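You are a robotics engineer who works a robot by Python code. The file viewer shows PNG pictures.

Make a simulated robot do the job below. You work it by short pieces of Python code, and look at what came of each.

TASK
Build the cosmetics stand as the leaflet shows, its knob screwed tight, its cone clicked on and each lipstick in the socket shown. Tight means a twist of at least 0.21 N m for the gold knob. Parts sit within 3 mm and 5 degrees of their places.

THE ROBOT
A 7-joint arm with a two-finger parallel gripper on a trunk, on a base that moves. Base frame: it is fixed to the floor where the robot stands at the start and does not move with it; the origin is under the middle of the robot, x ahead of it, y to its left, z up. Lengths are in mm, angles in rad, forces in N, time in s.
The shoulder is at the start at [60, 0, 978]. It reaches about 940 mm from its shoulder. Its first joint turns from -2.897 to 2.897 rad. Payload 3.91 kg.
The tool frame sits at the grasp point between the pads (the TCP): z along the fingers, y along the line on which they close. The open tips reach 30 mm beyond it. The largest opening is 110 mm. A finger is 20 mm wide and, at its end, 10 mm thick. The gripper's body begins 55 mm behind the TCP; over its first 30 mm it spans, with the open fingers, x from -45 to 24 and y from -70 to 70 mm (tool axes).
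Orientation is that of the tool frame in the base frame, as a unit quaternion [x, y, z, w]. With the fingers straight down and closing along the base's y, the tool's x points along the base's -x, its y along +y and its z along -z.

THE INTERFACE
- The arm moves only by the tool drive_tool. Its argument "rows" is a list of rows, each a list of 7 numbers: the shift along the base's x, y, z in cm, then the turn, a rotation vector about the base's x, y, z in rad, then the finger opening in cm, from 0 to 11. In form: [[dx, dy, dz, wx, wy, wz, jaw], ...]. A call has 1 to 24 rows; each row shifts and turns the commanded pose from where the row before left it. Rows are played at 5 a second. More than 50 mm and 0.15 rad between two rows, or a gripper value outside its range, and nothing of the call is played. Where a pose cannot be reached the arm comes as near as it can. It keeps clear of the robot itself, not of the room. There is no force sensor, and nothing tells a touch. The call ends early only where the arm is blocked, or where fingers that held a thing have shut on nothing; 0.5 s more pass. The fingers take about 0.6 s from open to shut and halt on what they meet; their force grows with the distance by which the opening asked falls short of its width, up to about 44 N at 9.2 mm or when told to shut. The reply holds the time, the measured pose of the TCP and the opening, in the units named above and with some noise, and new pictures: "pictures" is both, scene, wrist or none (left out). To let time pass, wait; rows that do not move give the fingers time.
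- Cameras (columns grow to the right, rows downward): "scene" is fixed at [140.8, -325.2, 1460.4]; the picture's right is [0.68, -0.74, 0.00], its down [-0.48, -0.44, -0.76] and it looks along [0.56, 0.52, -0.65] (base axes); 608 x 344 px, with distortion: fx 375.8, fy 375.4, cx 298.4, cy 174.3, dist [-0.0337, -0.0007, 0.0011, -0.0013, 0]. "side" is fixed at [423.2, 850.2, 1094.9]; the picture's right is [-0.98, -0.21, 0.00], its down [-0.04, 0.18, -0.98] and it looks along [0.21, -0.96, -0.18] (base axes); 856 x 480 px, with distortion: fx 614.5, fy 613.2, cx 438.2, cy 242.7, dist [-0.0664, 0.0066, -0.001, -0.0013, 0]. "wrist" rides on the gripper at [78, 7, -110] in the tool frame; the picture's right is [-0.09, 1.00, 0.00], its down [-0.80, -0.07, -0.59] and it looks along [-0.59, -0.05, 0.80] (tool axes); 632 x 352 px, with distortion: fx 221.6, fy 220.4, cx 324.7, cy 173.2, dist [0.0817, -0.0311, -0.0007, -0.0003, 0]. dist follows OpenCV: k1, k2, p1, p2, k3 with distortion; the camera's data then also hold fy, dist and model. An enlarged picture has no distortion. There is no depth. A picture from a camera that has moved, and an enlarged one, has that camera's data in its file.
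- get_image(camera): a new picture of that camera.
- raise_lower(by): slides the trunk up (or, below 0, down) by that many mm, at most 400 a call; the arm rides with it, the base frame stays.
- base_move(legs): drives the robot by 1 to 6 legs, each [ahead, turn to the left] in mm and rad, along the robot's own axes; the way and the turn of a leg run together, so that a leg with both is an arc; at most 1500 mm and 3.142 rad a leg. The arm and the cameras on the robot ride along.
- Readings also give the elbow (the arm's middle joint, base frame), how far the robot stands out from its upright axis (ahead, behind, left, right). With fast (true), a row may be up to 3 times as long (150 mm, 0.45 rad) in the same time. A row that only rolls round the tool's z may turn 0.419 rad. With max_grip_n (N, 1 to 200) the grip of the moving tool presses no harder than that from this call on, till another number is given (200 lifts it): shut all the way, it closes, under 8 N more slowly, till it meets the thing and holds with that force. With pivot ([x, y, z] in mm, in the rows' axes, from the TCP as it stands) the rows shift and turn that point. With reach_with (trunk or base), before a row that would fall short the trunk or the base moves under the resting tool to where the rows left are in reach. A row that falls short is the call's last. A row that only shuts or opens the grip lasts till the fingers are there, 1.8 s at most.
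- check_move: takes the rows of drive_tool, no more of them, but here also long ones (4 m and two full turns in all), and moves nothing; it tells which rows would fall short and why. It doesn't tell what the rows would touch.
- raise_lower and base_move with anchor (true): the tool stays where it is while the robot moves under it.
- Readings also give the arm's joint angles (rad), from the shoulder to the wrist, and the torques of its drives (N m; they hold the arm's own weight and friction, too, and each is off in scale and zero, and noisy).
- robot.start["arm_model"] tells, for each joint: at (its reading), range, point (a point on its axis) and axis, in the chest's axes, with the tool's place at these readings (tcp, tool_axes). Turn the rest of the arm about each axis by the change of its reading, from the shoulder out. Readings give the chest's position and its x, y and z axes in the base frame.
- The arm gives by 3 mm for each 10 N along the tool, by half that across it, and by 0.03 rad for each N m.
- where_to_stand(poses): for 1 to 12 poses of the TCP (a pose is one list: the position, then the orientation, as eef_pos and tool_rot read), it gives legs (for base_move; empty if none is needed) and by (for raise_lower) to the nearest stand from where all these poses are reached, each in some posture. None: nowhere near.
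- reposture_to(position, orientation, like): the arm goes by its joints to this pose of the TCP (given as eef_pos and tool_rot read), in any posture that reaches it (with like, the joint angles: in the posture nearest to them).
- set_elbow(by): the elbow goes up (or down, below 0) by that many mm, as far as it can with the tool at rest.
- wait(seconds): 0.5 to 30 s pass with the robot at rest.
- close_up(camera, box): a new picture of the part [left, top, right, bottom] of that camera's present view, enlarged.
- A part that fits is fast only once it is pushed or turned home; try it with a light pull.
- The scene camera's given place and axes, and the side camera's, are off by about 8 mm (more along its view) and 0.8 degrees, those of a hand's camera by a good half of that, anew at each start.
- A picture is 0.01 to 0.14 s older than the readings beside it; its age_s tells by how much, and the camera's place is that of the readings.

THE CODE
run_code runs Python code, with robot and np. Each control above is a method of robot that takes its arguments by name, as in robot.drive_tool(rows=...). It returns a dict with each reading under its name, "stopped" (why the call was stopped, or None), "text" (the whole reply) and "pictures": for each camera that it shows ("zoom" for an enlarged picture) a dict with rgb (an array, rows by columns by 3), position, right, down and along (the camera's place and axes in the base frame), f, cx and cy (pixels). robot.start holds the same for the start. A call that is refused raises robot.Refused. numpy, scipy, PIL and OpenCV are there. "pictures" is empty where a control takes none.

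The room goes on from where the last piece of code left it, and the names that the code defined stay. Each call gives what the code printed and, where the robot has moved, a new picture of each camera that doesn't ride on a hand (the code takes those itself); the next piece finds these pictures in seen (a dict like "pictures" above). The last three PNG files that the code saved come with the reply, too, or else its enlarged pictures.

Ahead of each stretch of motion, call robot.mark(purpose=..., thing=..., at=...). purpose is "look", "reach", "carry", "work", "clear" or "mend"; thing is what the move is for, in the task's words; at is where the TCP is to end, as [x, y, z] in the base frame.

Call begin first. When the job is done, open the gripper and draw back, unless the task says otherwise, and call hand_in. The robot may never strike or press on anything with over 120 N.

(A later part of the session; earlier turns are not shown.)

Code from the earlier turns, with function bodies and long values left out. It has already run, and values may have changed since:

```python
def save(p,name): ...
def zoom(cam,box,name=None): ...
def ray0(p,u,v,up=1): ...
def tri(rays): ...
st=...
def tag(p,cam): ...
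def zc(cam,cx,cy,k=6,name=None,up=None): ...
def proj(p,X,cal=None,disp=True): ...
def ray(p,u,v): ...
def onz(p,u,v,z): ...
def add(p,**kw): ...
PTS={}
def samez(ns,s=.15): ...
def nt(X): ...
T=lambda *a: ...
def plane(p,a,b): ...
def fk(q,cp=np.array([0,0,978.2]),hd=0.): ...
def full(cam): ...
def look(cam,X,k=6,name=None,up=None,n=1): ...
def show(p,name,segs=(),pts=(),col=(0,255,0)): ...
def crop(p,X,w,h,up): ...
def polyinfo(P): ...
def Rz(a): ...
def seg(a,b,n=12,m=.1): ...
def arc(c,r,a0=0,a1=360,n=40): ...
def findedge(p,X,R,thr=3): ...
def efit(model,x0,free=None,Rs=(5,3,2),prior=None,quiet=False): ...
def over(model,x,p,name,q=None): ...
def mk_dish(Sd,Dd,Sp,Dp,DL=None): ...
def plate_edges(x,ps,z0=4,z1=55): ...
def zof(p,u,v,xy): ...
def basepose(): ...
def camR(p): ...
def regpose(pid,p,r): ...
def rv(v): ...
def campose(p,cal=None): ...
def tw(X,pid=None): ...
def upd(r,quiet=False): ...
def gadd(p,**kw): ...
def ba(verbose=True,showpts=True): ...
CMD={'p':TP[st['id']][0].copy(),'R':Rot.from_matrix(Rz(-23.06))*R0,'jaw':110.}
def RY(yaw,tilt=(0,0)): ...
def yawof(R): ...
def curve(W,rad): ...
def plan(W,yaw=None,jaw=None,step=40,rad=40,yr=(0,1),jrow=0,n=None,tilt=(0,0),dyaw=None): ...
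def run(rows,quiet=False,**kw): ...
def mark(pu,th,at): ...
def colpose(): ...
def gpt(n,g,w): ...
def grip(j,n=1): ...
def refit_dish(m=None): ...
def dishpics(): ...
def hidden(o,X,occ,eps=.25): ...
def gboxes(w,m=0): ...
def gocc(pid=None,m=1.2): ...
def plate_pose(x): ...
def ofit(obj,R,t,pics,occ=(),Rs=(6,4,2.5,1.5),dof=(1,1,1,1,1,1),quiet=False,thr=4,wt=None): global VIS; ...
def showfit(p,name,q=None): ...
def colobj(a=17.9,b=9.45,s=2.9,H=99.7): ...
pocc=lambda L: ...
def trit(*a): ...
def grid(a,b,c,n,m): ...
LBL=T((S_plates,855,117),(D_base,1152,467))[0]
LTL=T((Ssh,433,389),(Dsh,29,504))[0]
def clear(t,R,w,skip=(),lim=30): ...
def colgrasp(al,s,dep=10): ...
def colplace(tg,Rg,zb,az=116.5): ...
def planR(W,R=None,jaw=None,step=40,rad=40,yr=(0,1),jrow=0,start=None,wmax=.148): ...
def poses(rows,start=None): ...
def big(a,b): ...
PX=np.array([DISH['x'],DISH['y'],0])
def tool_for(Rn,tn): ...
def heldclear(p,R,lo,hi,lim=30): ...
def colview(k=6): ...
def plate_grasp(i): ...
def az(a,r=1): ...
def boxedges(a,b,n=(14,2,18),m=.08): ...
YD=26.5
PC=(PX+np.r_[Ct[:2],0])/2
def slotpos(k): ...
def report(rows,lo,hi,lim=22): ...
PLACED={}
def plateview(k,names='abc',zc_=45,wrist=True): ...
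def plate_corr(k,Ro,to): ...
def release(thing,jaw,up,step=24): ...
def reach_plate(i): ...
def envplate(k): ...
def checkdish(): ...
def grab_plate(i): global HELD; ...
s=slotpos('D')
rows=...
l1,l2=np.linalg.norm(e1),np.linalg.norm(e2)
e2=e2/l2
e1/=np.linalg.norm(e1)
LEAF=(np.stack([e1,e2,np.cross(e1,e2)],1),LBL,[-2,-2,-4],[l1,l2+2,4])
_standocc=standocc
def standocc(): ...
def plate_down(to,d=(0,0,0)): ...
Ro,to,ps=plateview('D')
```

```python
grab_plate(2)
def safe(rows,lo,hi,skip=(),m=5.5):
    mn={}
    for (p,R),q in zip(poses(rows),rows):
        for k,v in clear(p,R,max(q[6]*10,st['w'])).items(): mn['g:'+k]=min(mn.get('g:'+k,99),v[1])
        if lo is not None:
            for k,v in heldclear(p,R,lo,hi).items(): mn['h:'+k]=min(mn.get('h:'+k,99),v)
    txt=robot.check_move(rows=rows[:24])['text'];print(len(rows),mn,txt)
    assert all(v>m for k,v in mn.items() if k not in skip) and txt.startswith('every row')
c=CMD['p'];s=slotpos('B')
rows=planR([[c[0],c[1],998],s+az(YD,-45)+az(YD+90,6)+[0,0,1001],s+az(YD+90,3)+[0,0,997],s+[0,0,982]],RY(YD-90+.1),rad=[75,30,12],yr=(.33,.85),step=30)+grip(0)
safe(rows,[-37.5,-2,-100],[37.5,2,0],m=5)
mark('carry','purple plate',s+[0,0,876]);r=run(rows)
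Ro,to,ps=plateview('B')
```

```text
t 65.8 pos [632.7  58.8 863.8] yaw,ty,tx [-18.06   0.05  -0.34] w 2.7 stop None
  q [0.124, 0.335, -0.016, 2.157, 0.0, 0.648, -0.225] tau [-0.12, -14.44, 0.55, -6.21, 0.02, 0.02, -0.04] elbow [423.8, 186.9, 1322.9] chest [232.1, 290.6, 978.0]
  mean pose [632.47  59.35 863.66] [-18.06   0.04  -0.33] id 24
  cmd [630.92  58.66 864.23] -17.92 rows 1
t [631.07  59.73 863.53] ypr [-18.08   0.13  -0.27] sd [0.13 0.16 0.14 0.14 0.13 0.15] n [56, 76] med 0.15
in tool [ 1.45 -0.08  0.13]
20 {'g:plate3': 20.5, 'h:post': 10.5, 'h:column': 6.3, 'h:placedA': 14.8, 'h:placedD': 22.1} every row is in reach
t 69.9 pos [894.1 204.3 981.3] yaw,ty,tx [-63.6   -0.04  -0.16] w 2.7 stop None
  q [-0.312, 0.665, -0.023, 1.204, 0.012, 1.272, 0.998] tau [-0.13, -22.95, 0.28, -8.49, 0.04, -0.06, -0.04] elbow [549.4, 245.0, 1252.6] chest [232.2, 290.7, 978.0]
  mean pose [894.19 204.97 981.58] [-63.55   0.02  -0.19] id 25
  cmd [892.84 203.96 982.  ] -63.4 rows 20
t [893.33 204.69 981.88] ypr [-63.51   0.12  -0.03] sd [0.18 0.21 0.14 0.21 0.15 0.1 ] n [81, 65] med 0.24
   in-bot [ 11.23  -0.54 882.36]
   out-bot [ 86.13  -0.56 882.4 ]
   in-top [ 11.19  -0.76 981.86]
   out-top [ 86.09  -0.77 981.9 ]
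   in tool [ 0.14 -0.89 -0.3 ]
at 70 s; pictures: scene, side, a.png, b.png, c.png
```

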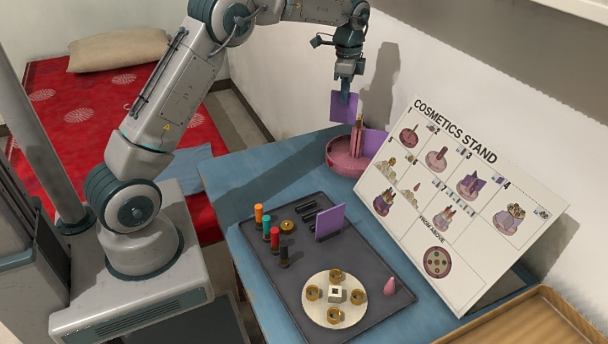

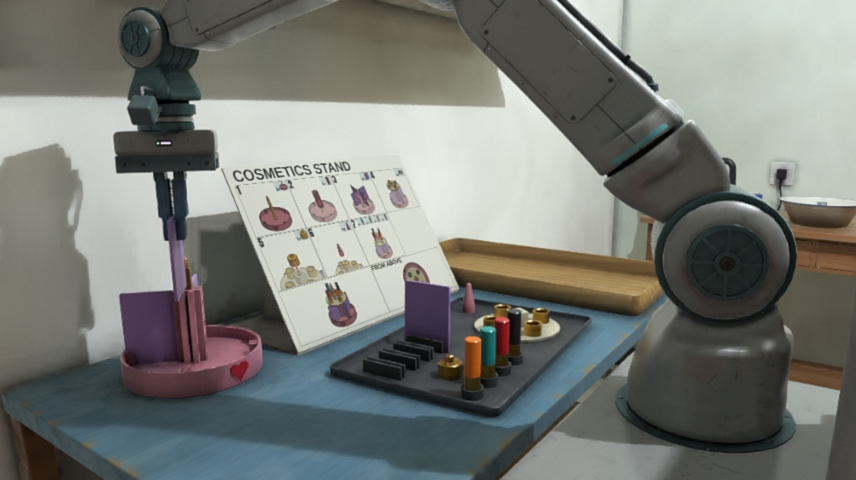

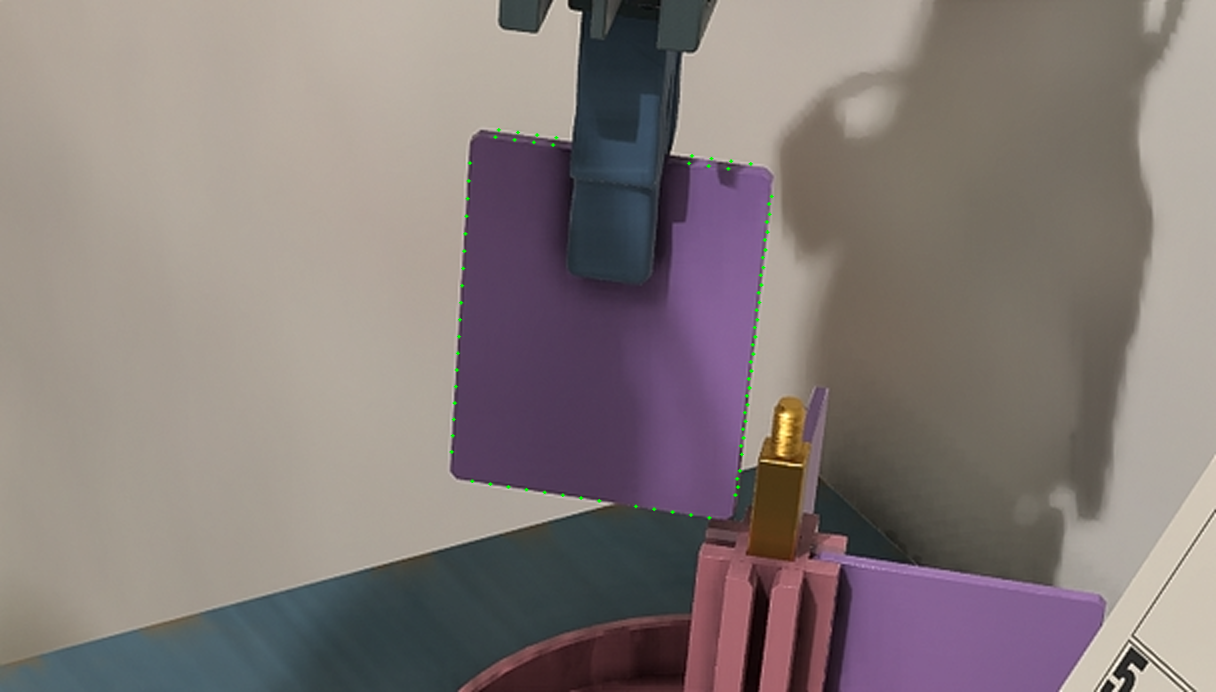

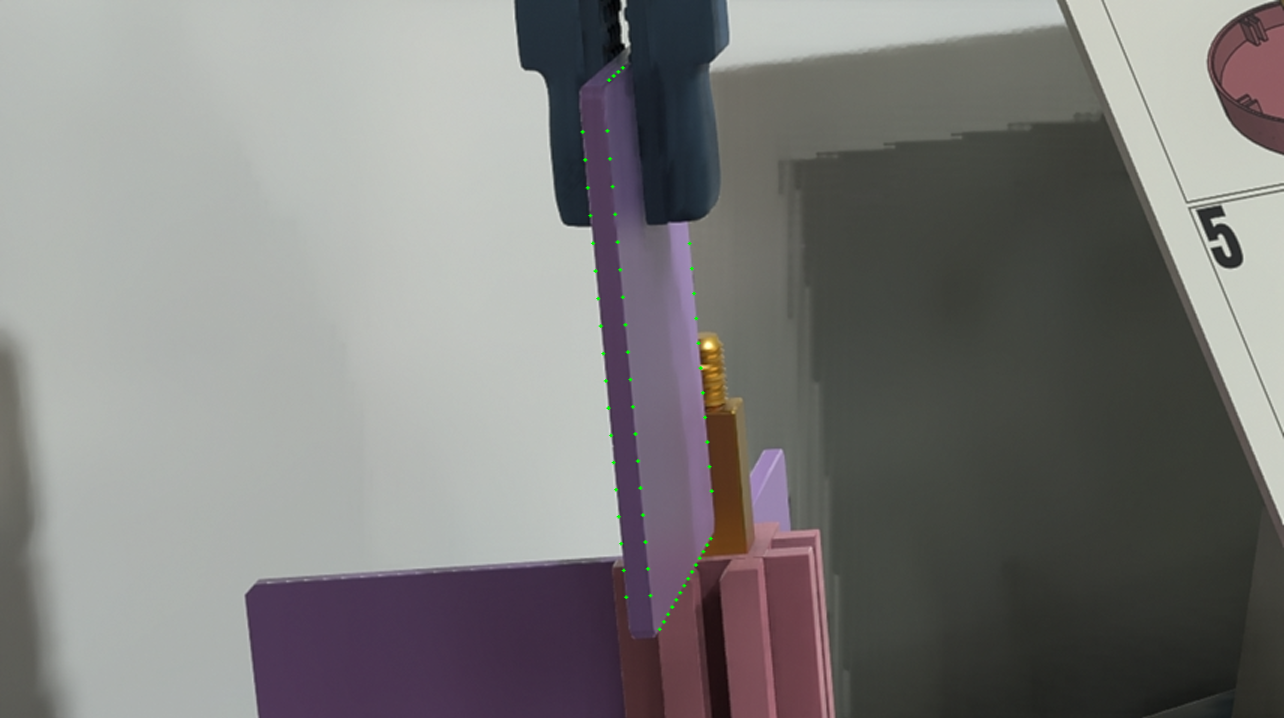

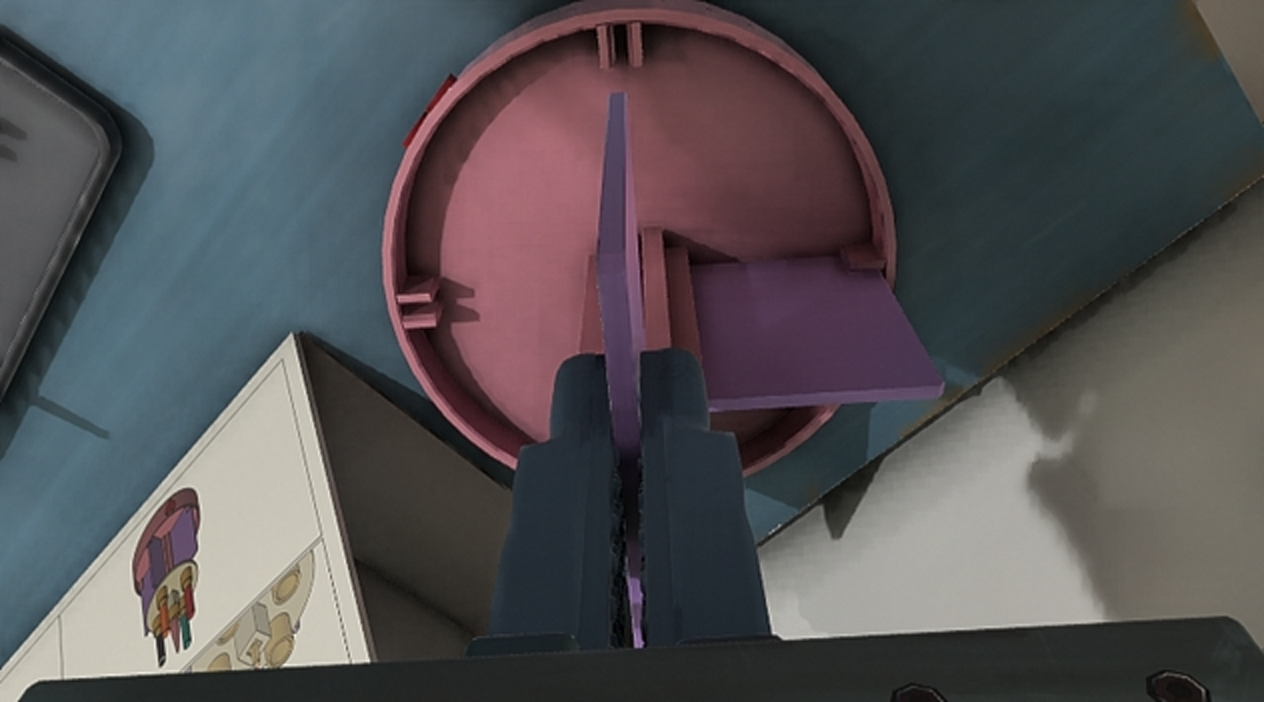

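```python
d=plate_corr('B',Ro,to);print(d)
r=plate_down(to,d)
Ro,to,ps=plateview('B')
```

```text
[-0.32 -0.69  0.  ]
t 72.6 pos [893.4 202.6 876.7] yaw,ty,tx [-63.6   -0.04  -0.16] w 2.7 stop None
  q [-0.314, 0.761, -0.024, 1.347, 0.017, 1.033, 0.993] tau [-0.51, -23.46, 0.18, -7.86, 0.05, -0.03, -0.04] elbow [575.9, 240.6, 1229.9] chest [232.2, 290.7, 978.0]
  mean pose [893.39 203.45 876.41] [-63.51  -0.04  -0.16] id 26
  cmd [892.52 203.27 875.82] -63.4 rows 12
t [893.02 204.5  875.29] ypr [-63.04   0.1   -0.03] sd [0.25 0.32 0.19 0.29 0.22 0.1 ] n [40, 54] med 0.16
   in-bot [ 11.19  -0.53 775.77]
   out-bot [ 86.08   0.07 775.8 ]
   in-top [ 11.15  -0.71 875.27]
   out-top [ 86.05  -0.1  875.3 ]
   in tool [1.11 0.14 1.12]
at 73 s; pictures: scene, side, a.png, b.png, c.png
```

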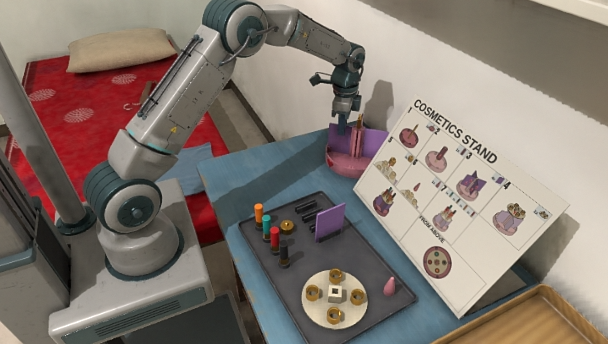

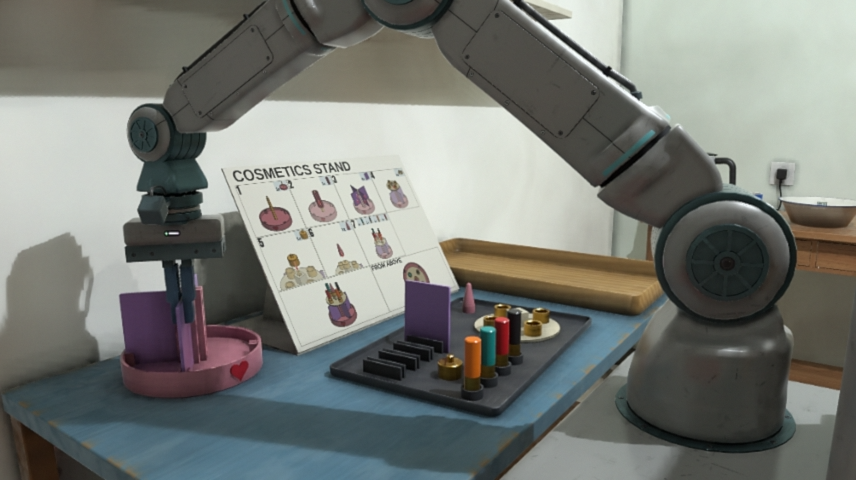

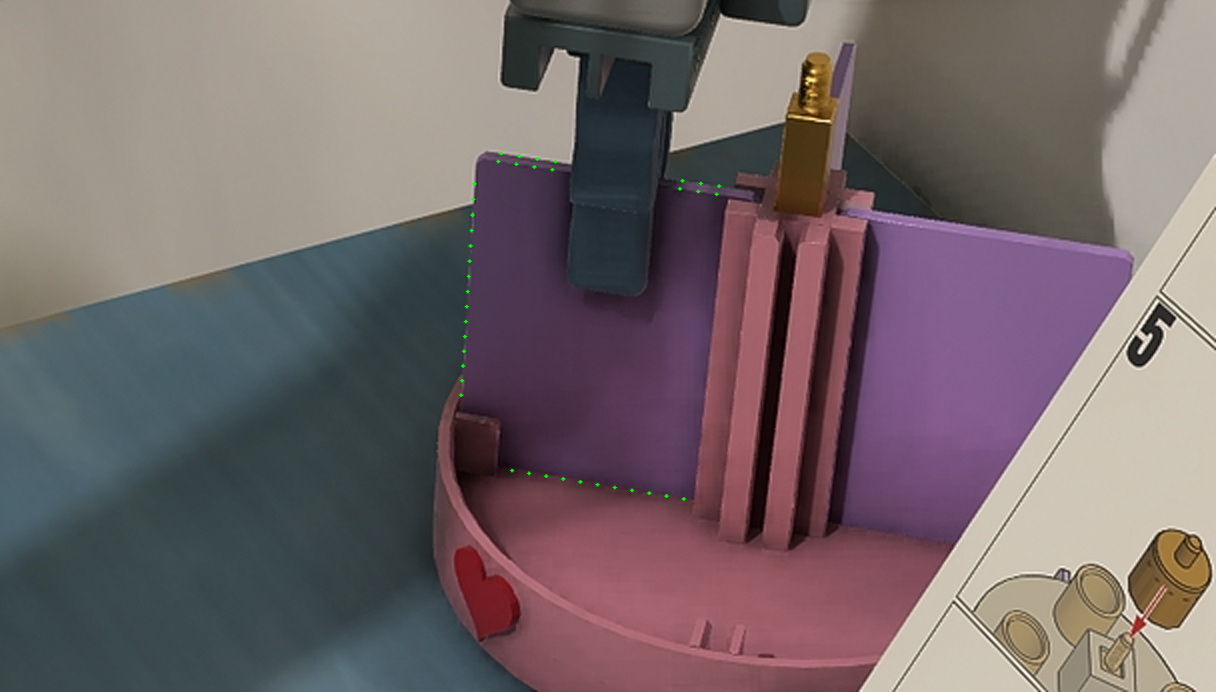

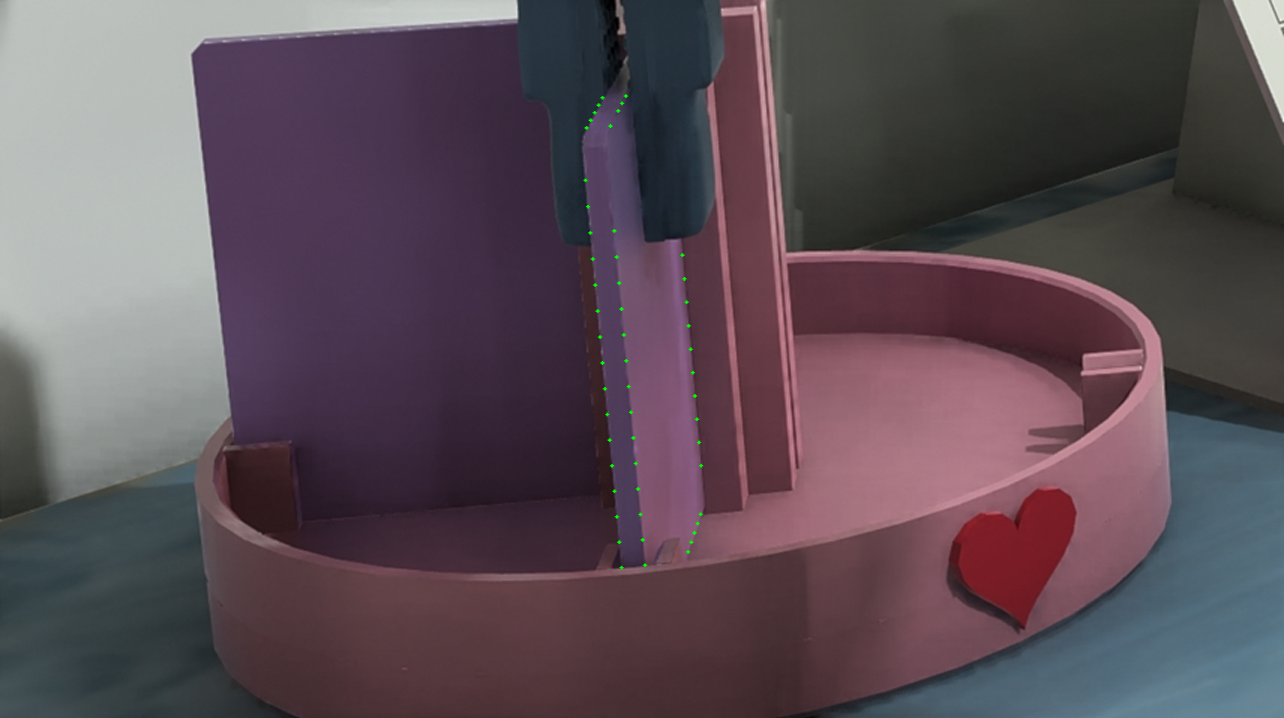

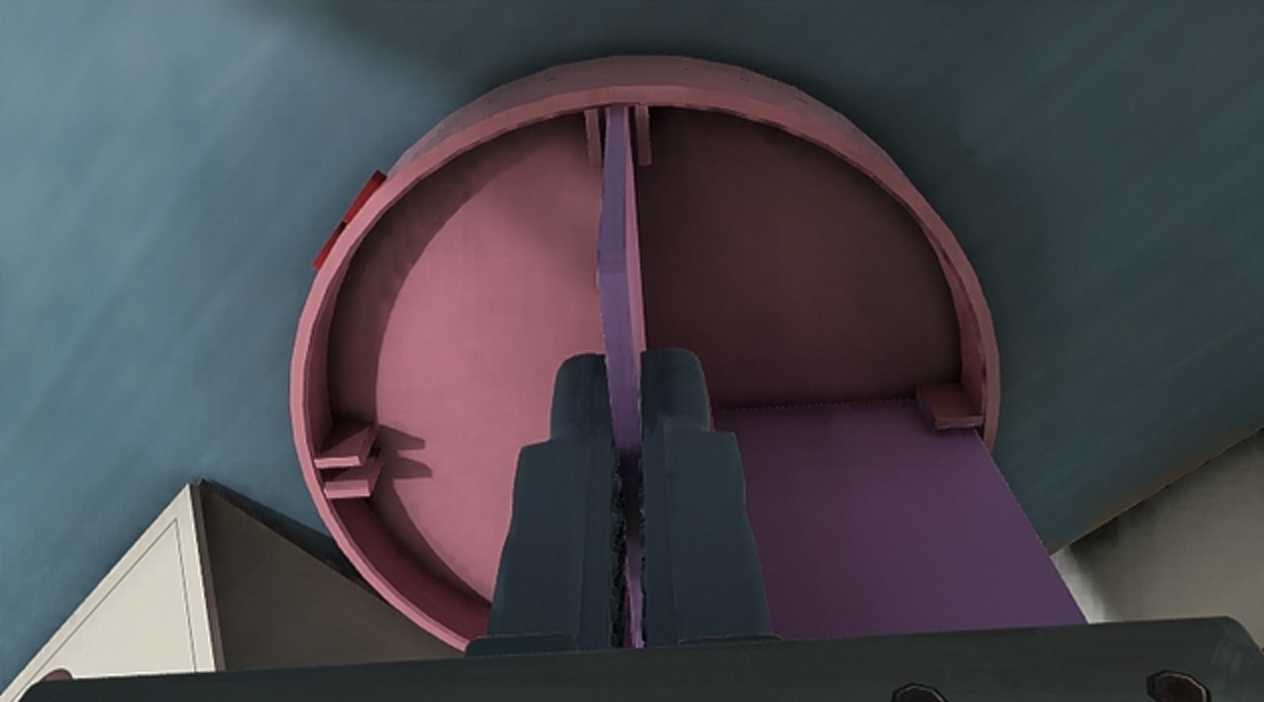

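```python
PLACED['B']=(Rz(YD+90),slotpos('B')+[0,0,875.5]);envplate('B')
release('purple plate',24,42)
reach_plate(3)
grab_plate(3)
assert 2<st['w']<4.5
c=CMD['p'];s=slotpos('C')
rows=planR([[c[0],c[1],985],s+az(YD,-50)+[0,0,1001],s+az(YD,-4)+[0,0,997],s+[-.5,0,982]],RY(YD+.2),rad=[85,30,12],yr=(.3,.85),step=30)+grip(0)
safe(rows,[-37.5,-2,-100],[37.5,2,0],m=5)
mark('carry','purple plate',s+[0,0,876]);r=run(rows)
Ro,to,ps=plateview('C')
```

```text
[{'plate3': ('tip-', 12.7)}, {'plate3': ('tip-', 9.0)}, {'plate3': ('tip-', 9.0)}, {'plate3': ('fing-', 9.0)}]
t 77.8 pos [622.1  24.8 862.7] yaw,ty,tx [-18.06   0.3   -0.42] w 23.8 stop None
  q [0.213, 0.354, -0.01, 2.128, -0.005, 0.66, -0.305] tau [-0.01, -15.14, 0.12, -6.15, -0.01, 0.03, -0.03] elbow [422.2, 169.1, 1321.4] chest [232.1, 290.6, 978.0]
  mean pose [621.09  25.64 863.22] [-18.06   0.21  -0.29] id 28
  cmd [619.84  24.51 864.25] -17.91 rows 17
t [620.41  21.49 863.25] ypr [-17.9   -0.59   1.82] sd [0.5  0.24] n [56] med 0.26
[-0.65 -4.16 -0.  ] [-0.81 -0.69 87.93]
t 78.3 pos [622.1  24.8 862.6] yaw,ty,tx [-18.06   0.3   -0.42] w 2.9 stop None
  q [0.213, 0.354, -0.01, 2.128, -0.005, 0.658, -0.305] tau [-0.06, -15.02, 0.2, -6.04, 0.05, 0.01, -0.02] elbow [422.2, 169.1, 1321.4] chest [232.1, 290.6, 978.0]
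  mean pose [621.09  25.63 863.12] [-18.06   0.21  -0.3 ] id 29
  cmd [619.84  24.51 864.25] -17.91 rows 1
t [620.14  25.83 861.85] ypr [-18.09   0.17  -0.38] sd [0.14 0.19 0.17 0.18 0.14 0.16] n [57, 64] med 0.18
in tool [ 0.96 -0.1   1.27]
18 {'h:column': 6.2, 'h:post': 10.4, 'h:placedD': 15.4, 'h:placedB': 15.0, 'h:placedA': 22.5} every row is in reach
t 82.0 pos [871.9 139.8 980.8] yaw,ty,tx [26.49  0.22 -0.05] w 2.9 stop None
  q [-0.063, 0.639, 0.209, 1.267, -0.134, 1.251, -0.592] tau [-0.3, -22.37, 1.1, -8.47, -0.07, -0.04, 0.0] elbow [531.8, 190.1, 1261.6] chest [232.2, 290.7, 978.0]
  mean pose [871.34 140.68 980.97] [26.53  0.22 -0.11] id 30
  cmd [870.71 139.32 982.  ] 26.7 rows 18
t [871.08 140.06 981.26] ypr [26.55  0.45 -0.36] sd [0.16 0.16 0.13 0.13 0.16 0.18] n [63, 73] med 0.19
   in-bot [ 11.53  -0.54 881.39]
   out-bot [ 86.42  -0.48 882.14]
   in-top [ 10.54  -0.75 980.89]
   out-top [ 85.44  -0.69 981.63]
   in tool [ 0.52 -0.44 -0.29]
at 82 s; pictures: scene, side, a.png, b.png, c.png
```

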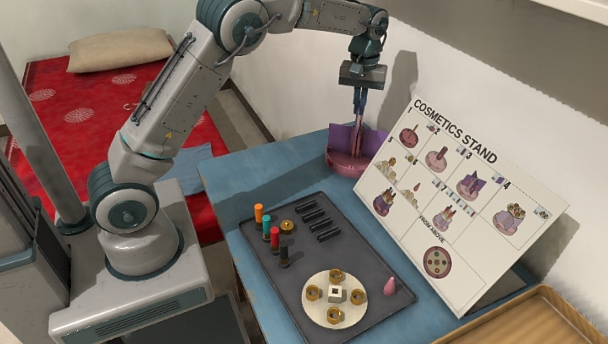

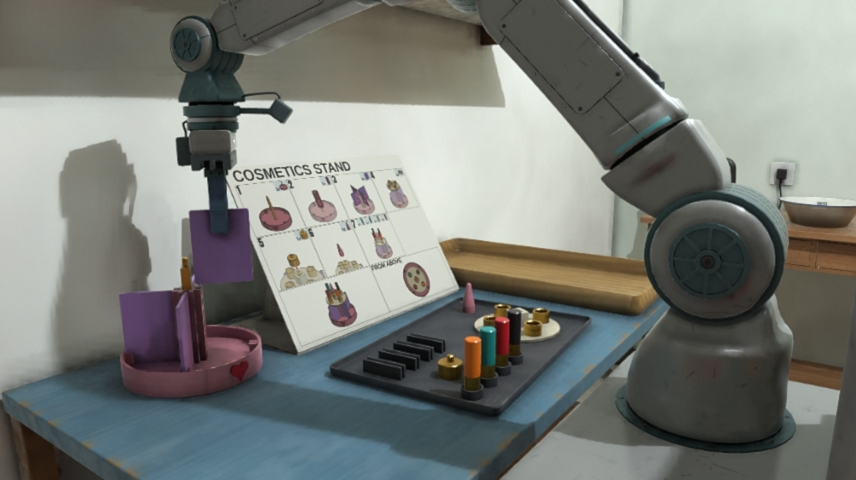

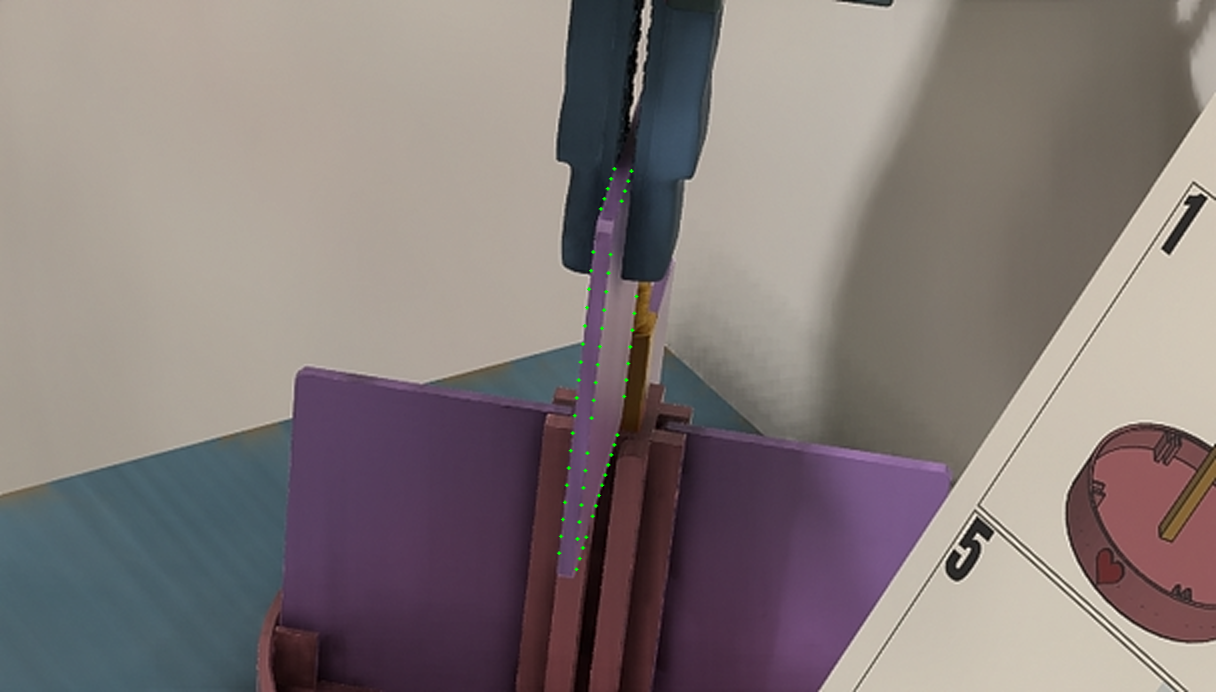

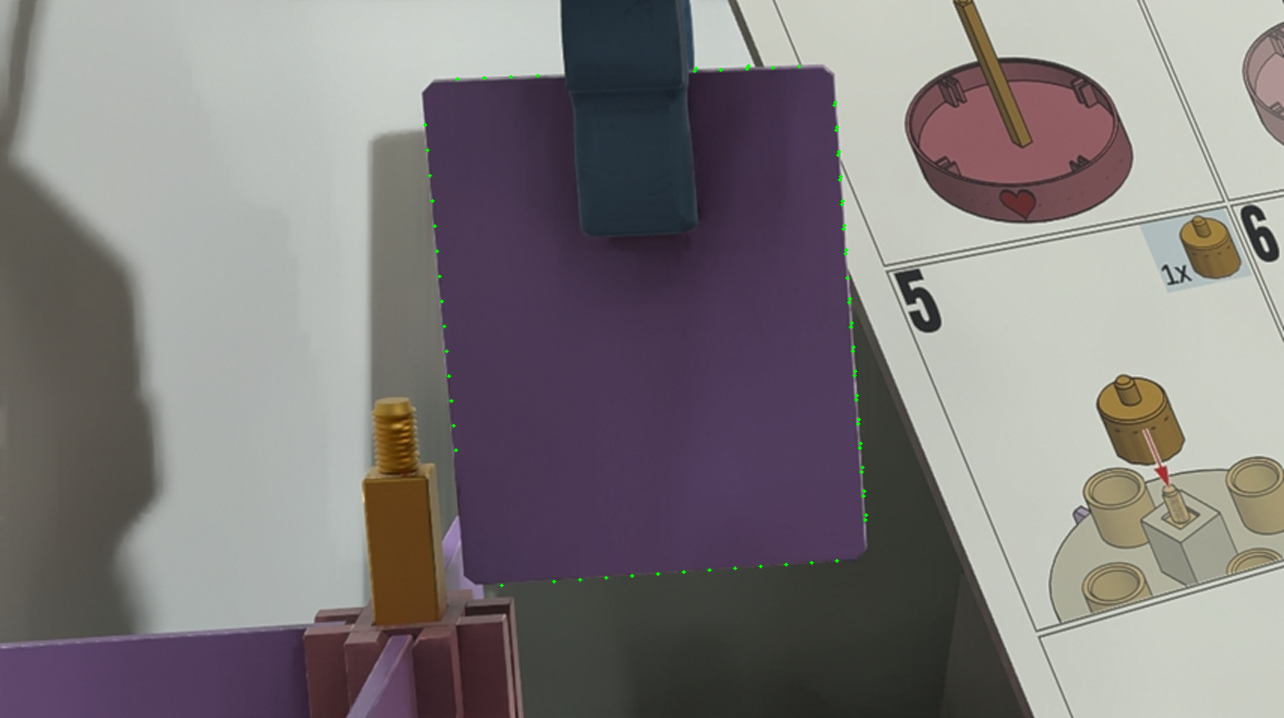

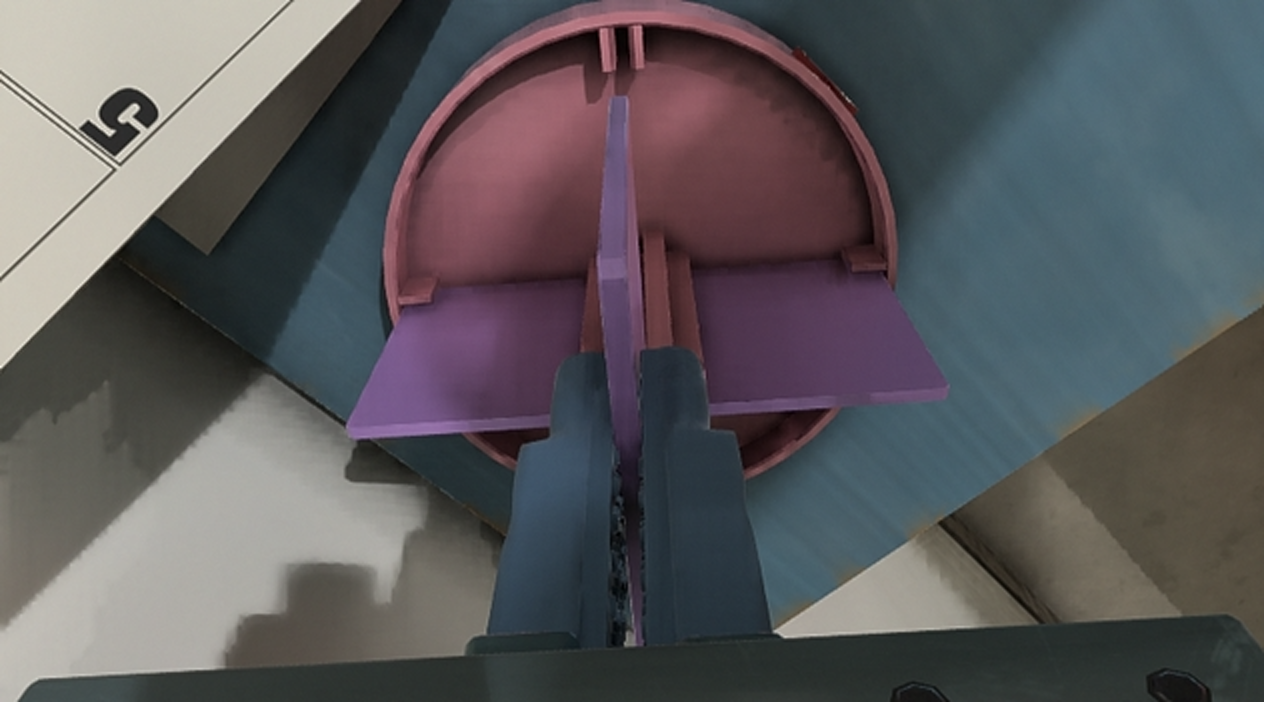

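```python
d=slotpos('C')-(to+Ro@[0,0,-55]);d[2]=0;print(d,clear(s+[0,0,877],RY(YD).as_matrix(),24,lim=40))
r=plate_down(to-[0,0,.3],d)
Ro,to,ps=plateview('C','a')
Sdisc=look('scene',[497,-90,785],6,'b.png',n=2);Ddisc=look('side',[497,-90,785],6,'c.png',n=2)
```

```text
[ 0.57 -0.39  0.  ] {'leaflet': ('body', 33.2), 'post': ('back', 19.7), 'column': ('fing-', 19.0), 'placedD': ('fing-', 36.7), 'placedB': ('fing+', 36.7)}
t 84.8 pos [871.6 139.1 876. ] yaw,ty,tx [26.6   0.22 -0.05] w 2.9 stop None
  q [-0.068, 0.744, 0.192, 1.396, -0.155, 1.021, -0.572] tau [0.23, -23.24, 1.54, -8.25, 0.05, 0.0, -0.08] elbow [560.6, 181.4, 1233.6] chest [232.3, 290.6, 978.0]
  mean pose [871.93 140.21 875.6 ] [26.58  0.28 -0.09] id 31
  cmd [871.28 138.93 876.74] 26.7 rows 12
t [871.54 139.82 875.87] ypr [26.61  0.17 -0.13] sd [0.23 0.19 0.1  0.16 0.2  0.22] n [57, 51] med 0.18
   in-bot [ 10.6   -0.31 776.23]
   out-bot [ 85.5   -0.16 776.51]
   in-top [ 10.23  -0.38 875.73]
   out-top [ 85.13  -0.23 876.01]
   in tool [ 0.53 -0.17 -0.26]
at 85 s; pictures: scene, side, a.png, b.png, c.png
```

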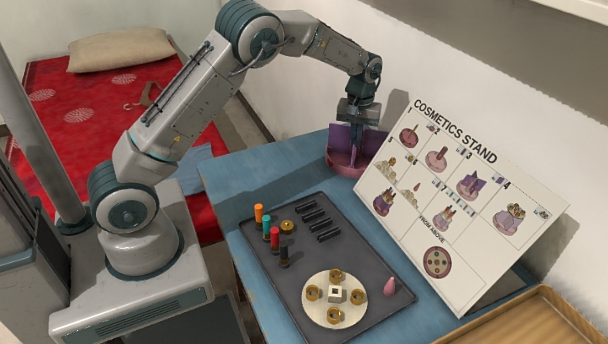

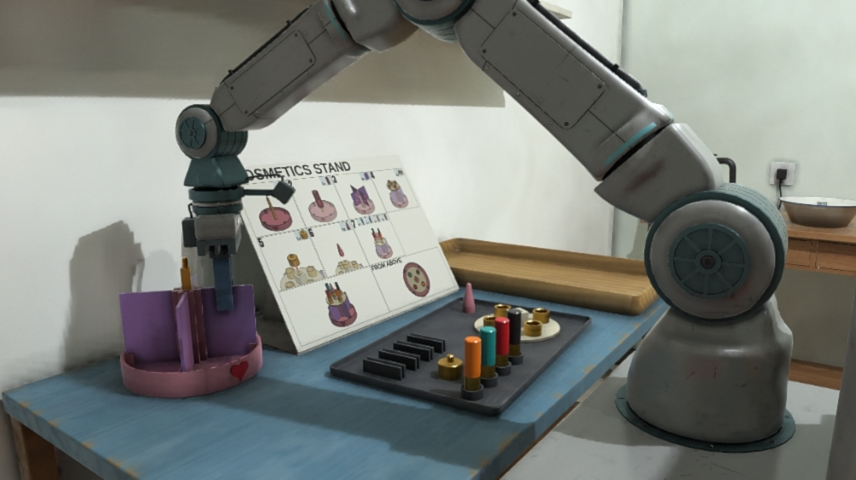

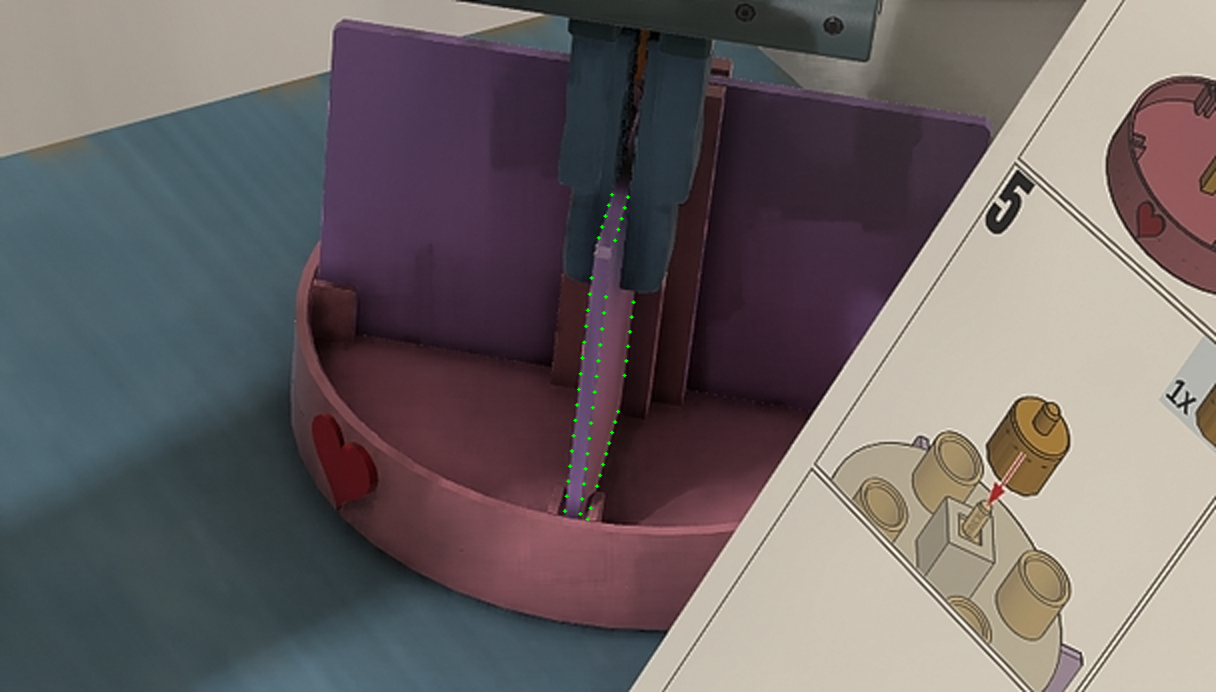

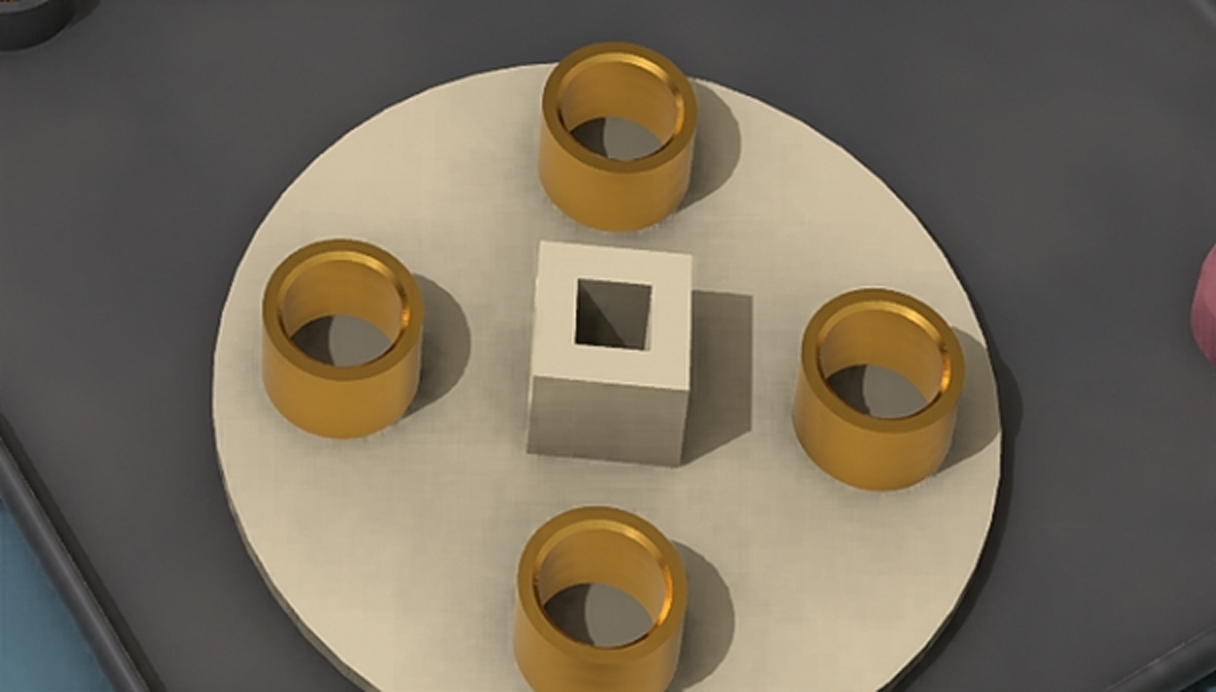

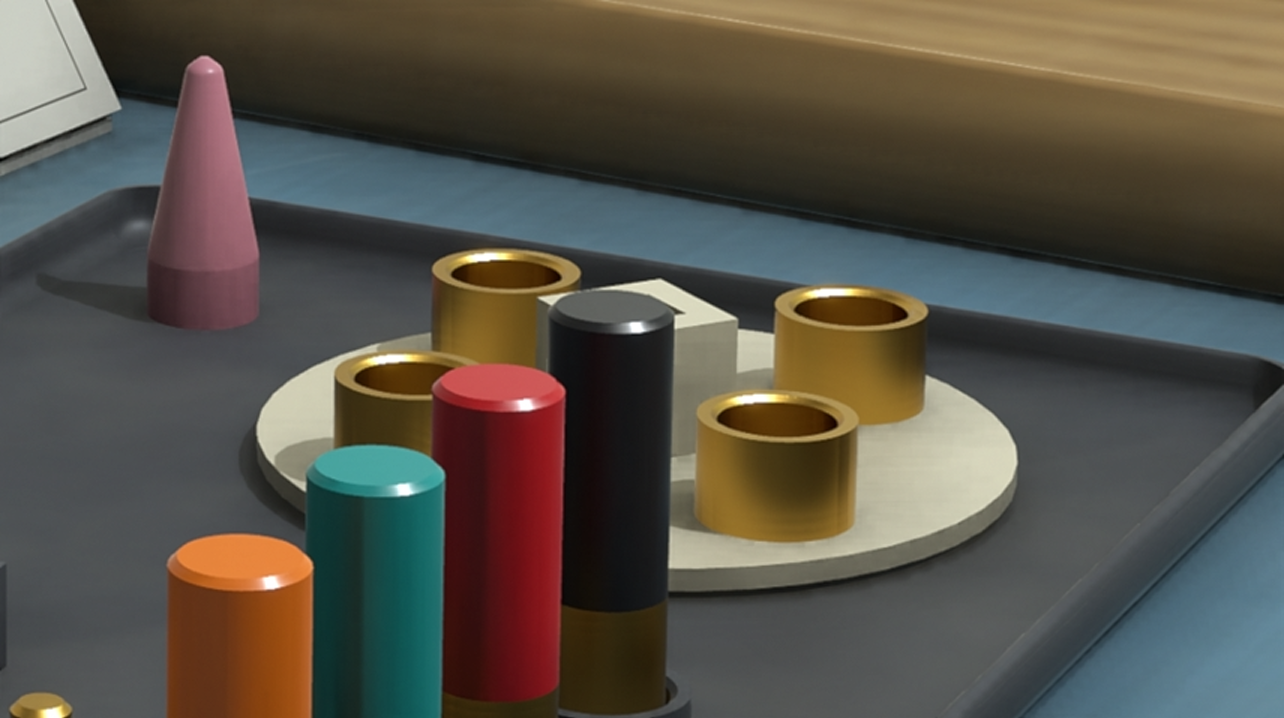

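```python
A,e=T((Sdisc,534,376),(Ddisc,738,319));B,e2=T((Sdisc,689,390),(Ddisc,662,279));print(A,e,B,e2)
zh=(A[2]+B[2])/2
polyinfo([onz(Sdisc,*q,zh) for q in[(540,241),(692,255),(689,390),(534,376)]]);polyinfo([onz(Sdisc,*q,zh) for q in[(577,278),(652,285),(650,351),(575,343)]])
def cylsil(o,c,r0,z0,z1,r1=None,n=8):
    r1=r0 if r1 is None else r1;d=np.array(o[:2])-c[:2];a=np.arctan2(d[1],d[0]);D=np.linalg.norm(d)
    k=(r1-r0)/(z1-z0);b=np.arccos(np.clip((r0+k*(o[2]-z0))/D,-1,1))
    return [seg([c[0]+r0*np.cos(a+s*b),c[1]+r0*np.sin(a+s*b),z0],[c[0]+r1*np.cos(a+s*b),c[1]+r1*np.sin(a+s*b),z1],n) for s in(1,-1)]
def azof(o,c): return np.degrees(np.arctan2(o[1]-c[1],o[0]-c[0]))
def mdisc(x):
    M=[];W=lambda P:np.asarray(P,float)@Rz(x['yaw']).T+[x['x'],x['y'],0];h=x['h']
    for k in range(4):
        c=W(az(90*k,x['rs']))
        M+=[(Sdisc,W(seg([h,-h,x['zh']],[h,h,x['zh']])@Rz(90*k).T))]
        for p in(Sdisc,Ddisc):
            if p is Ddisc and k==0: continue
            o=campose(p)[0];a=azof(o,c)
            M+=[(p,arc(c+[0,0,x['zs']],x['ro'],a+100,a+260,14)),(p,arc(c+[0,0,x['zs']],x['ri'],a-60,a+60,8))]
            if p is Sdisc or k in(1,2): M+=[(p,arc(c+[0,0,x['zd']],x['ro'],a-80,a+80,14))]
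    M+=[(Sdisc,W(arc([0,0,x['zd']],x['R'],15,100))),(Sdisc,W(arc([0,0,x['zd']],x['R'],-90,-20))),(Ddisc,W(arc([0,0,x['zb']],x['R'],55,110)))]
    return M
DC=efit(mdisc,dict(x=497.1,y=-90,yaw=36.5,h=13,zh=zh,rs=46,zs=788.2,zd=768.2,zb=764,ro=14,ri=11.5,R=68),Rs=(5,3,2,1.5))
over(mdisc,DC,Sdisc,'a.png')
Sk=look('scene',PTS['knob']-[0,0,12],6,n=2);Dk=look('side',PTS['knob']-[0,0,12],6,n=2)
kS=crop(Sk,PTS['knob']-[0,0,14],130,130,5);kD=crop(Dk,PTS['knob']-[0,0,14],216,216,3)
save(np.hstack([show(kS,None)[:648],show(kD,None)]),'b.png')
Sco=look('scene',PTS['cone']-[0,0,25],6,n=2);Dco=look('side',PTS['cone']-[0,0,25],6,n=2)
oS=crop(Sco,PTS['cone']-[0,0,28],130,160,5);oD=crop(Dco,PTS['cone']-[0,0,28],216,266,3)
save(np.hstack([show(oS,None)[:798],show(oD,None)]),'c.png')
```

```text
[479.39 -87.81 794.05] [0.06 0.06] [ 494.69 -108.61  794.24] [0.19 0.19]
centre [497.63 -90.41 794.15]
 len 26.08 ang -53.4
 len 26.01 ang -143.5
 len 25.91 ang 126.9
 len 26.13 ang 36.9
centre [497.69 -90.32 794.15]
 len 12.79 ang -53.4
 len 12.74 ang -143.5
 len 12.63 ang 125.8
 len 12.56 ang 37.2
x=497.65(0.05) y=-90.27(0.04) yaw=36.54(0.06) h=13.10(0.06) zh=794.13(0.15) rs=46.02(0.05) zs=788.16(0.07) zd=770.16(0.09) zb=764.94(0.10) ro=13.79(0.06) ri=11.09(0.14) R=67.94(0.06) | n 386 med 0.14
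at 85 s; pictures: a.png, b.png, c.png
```

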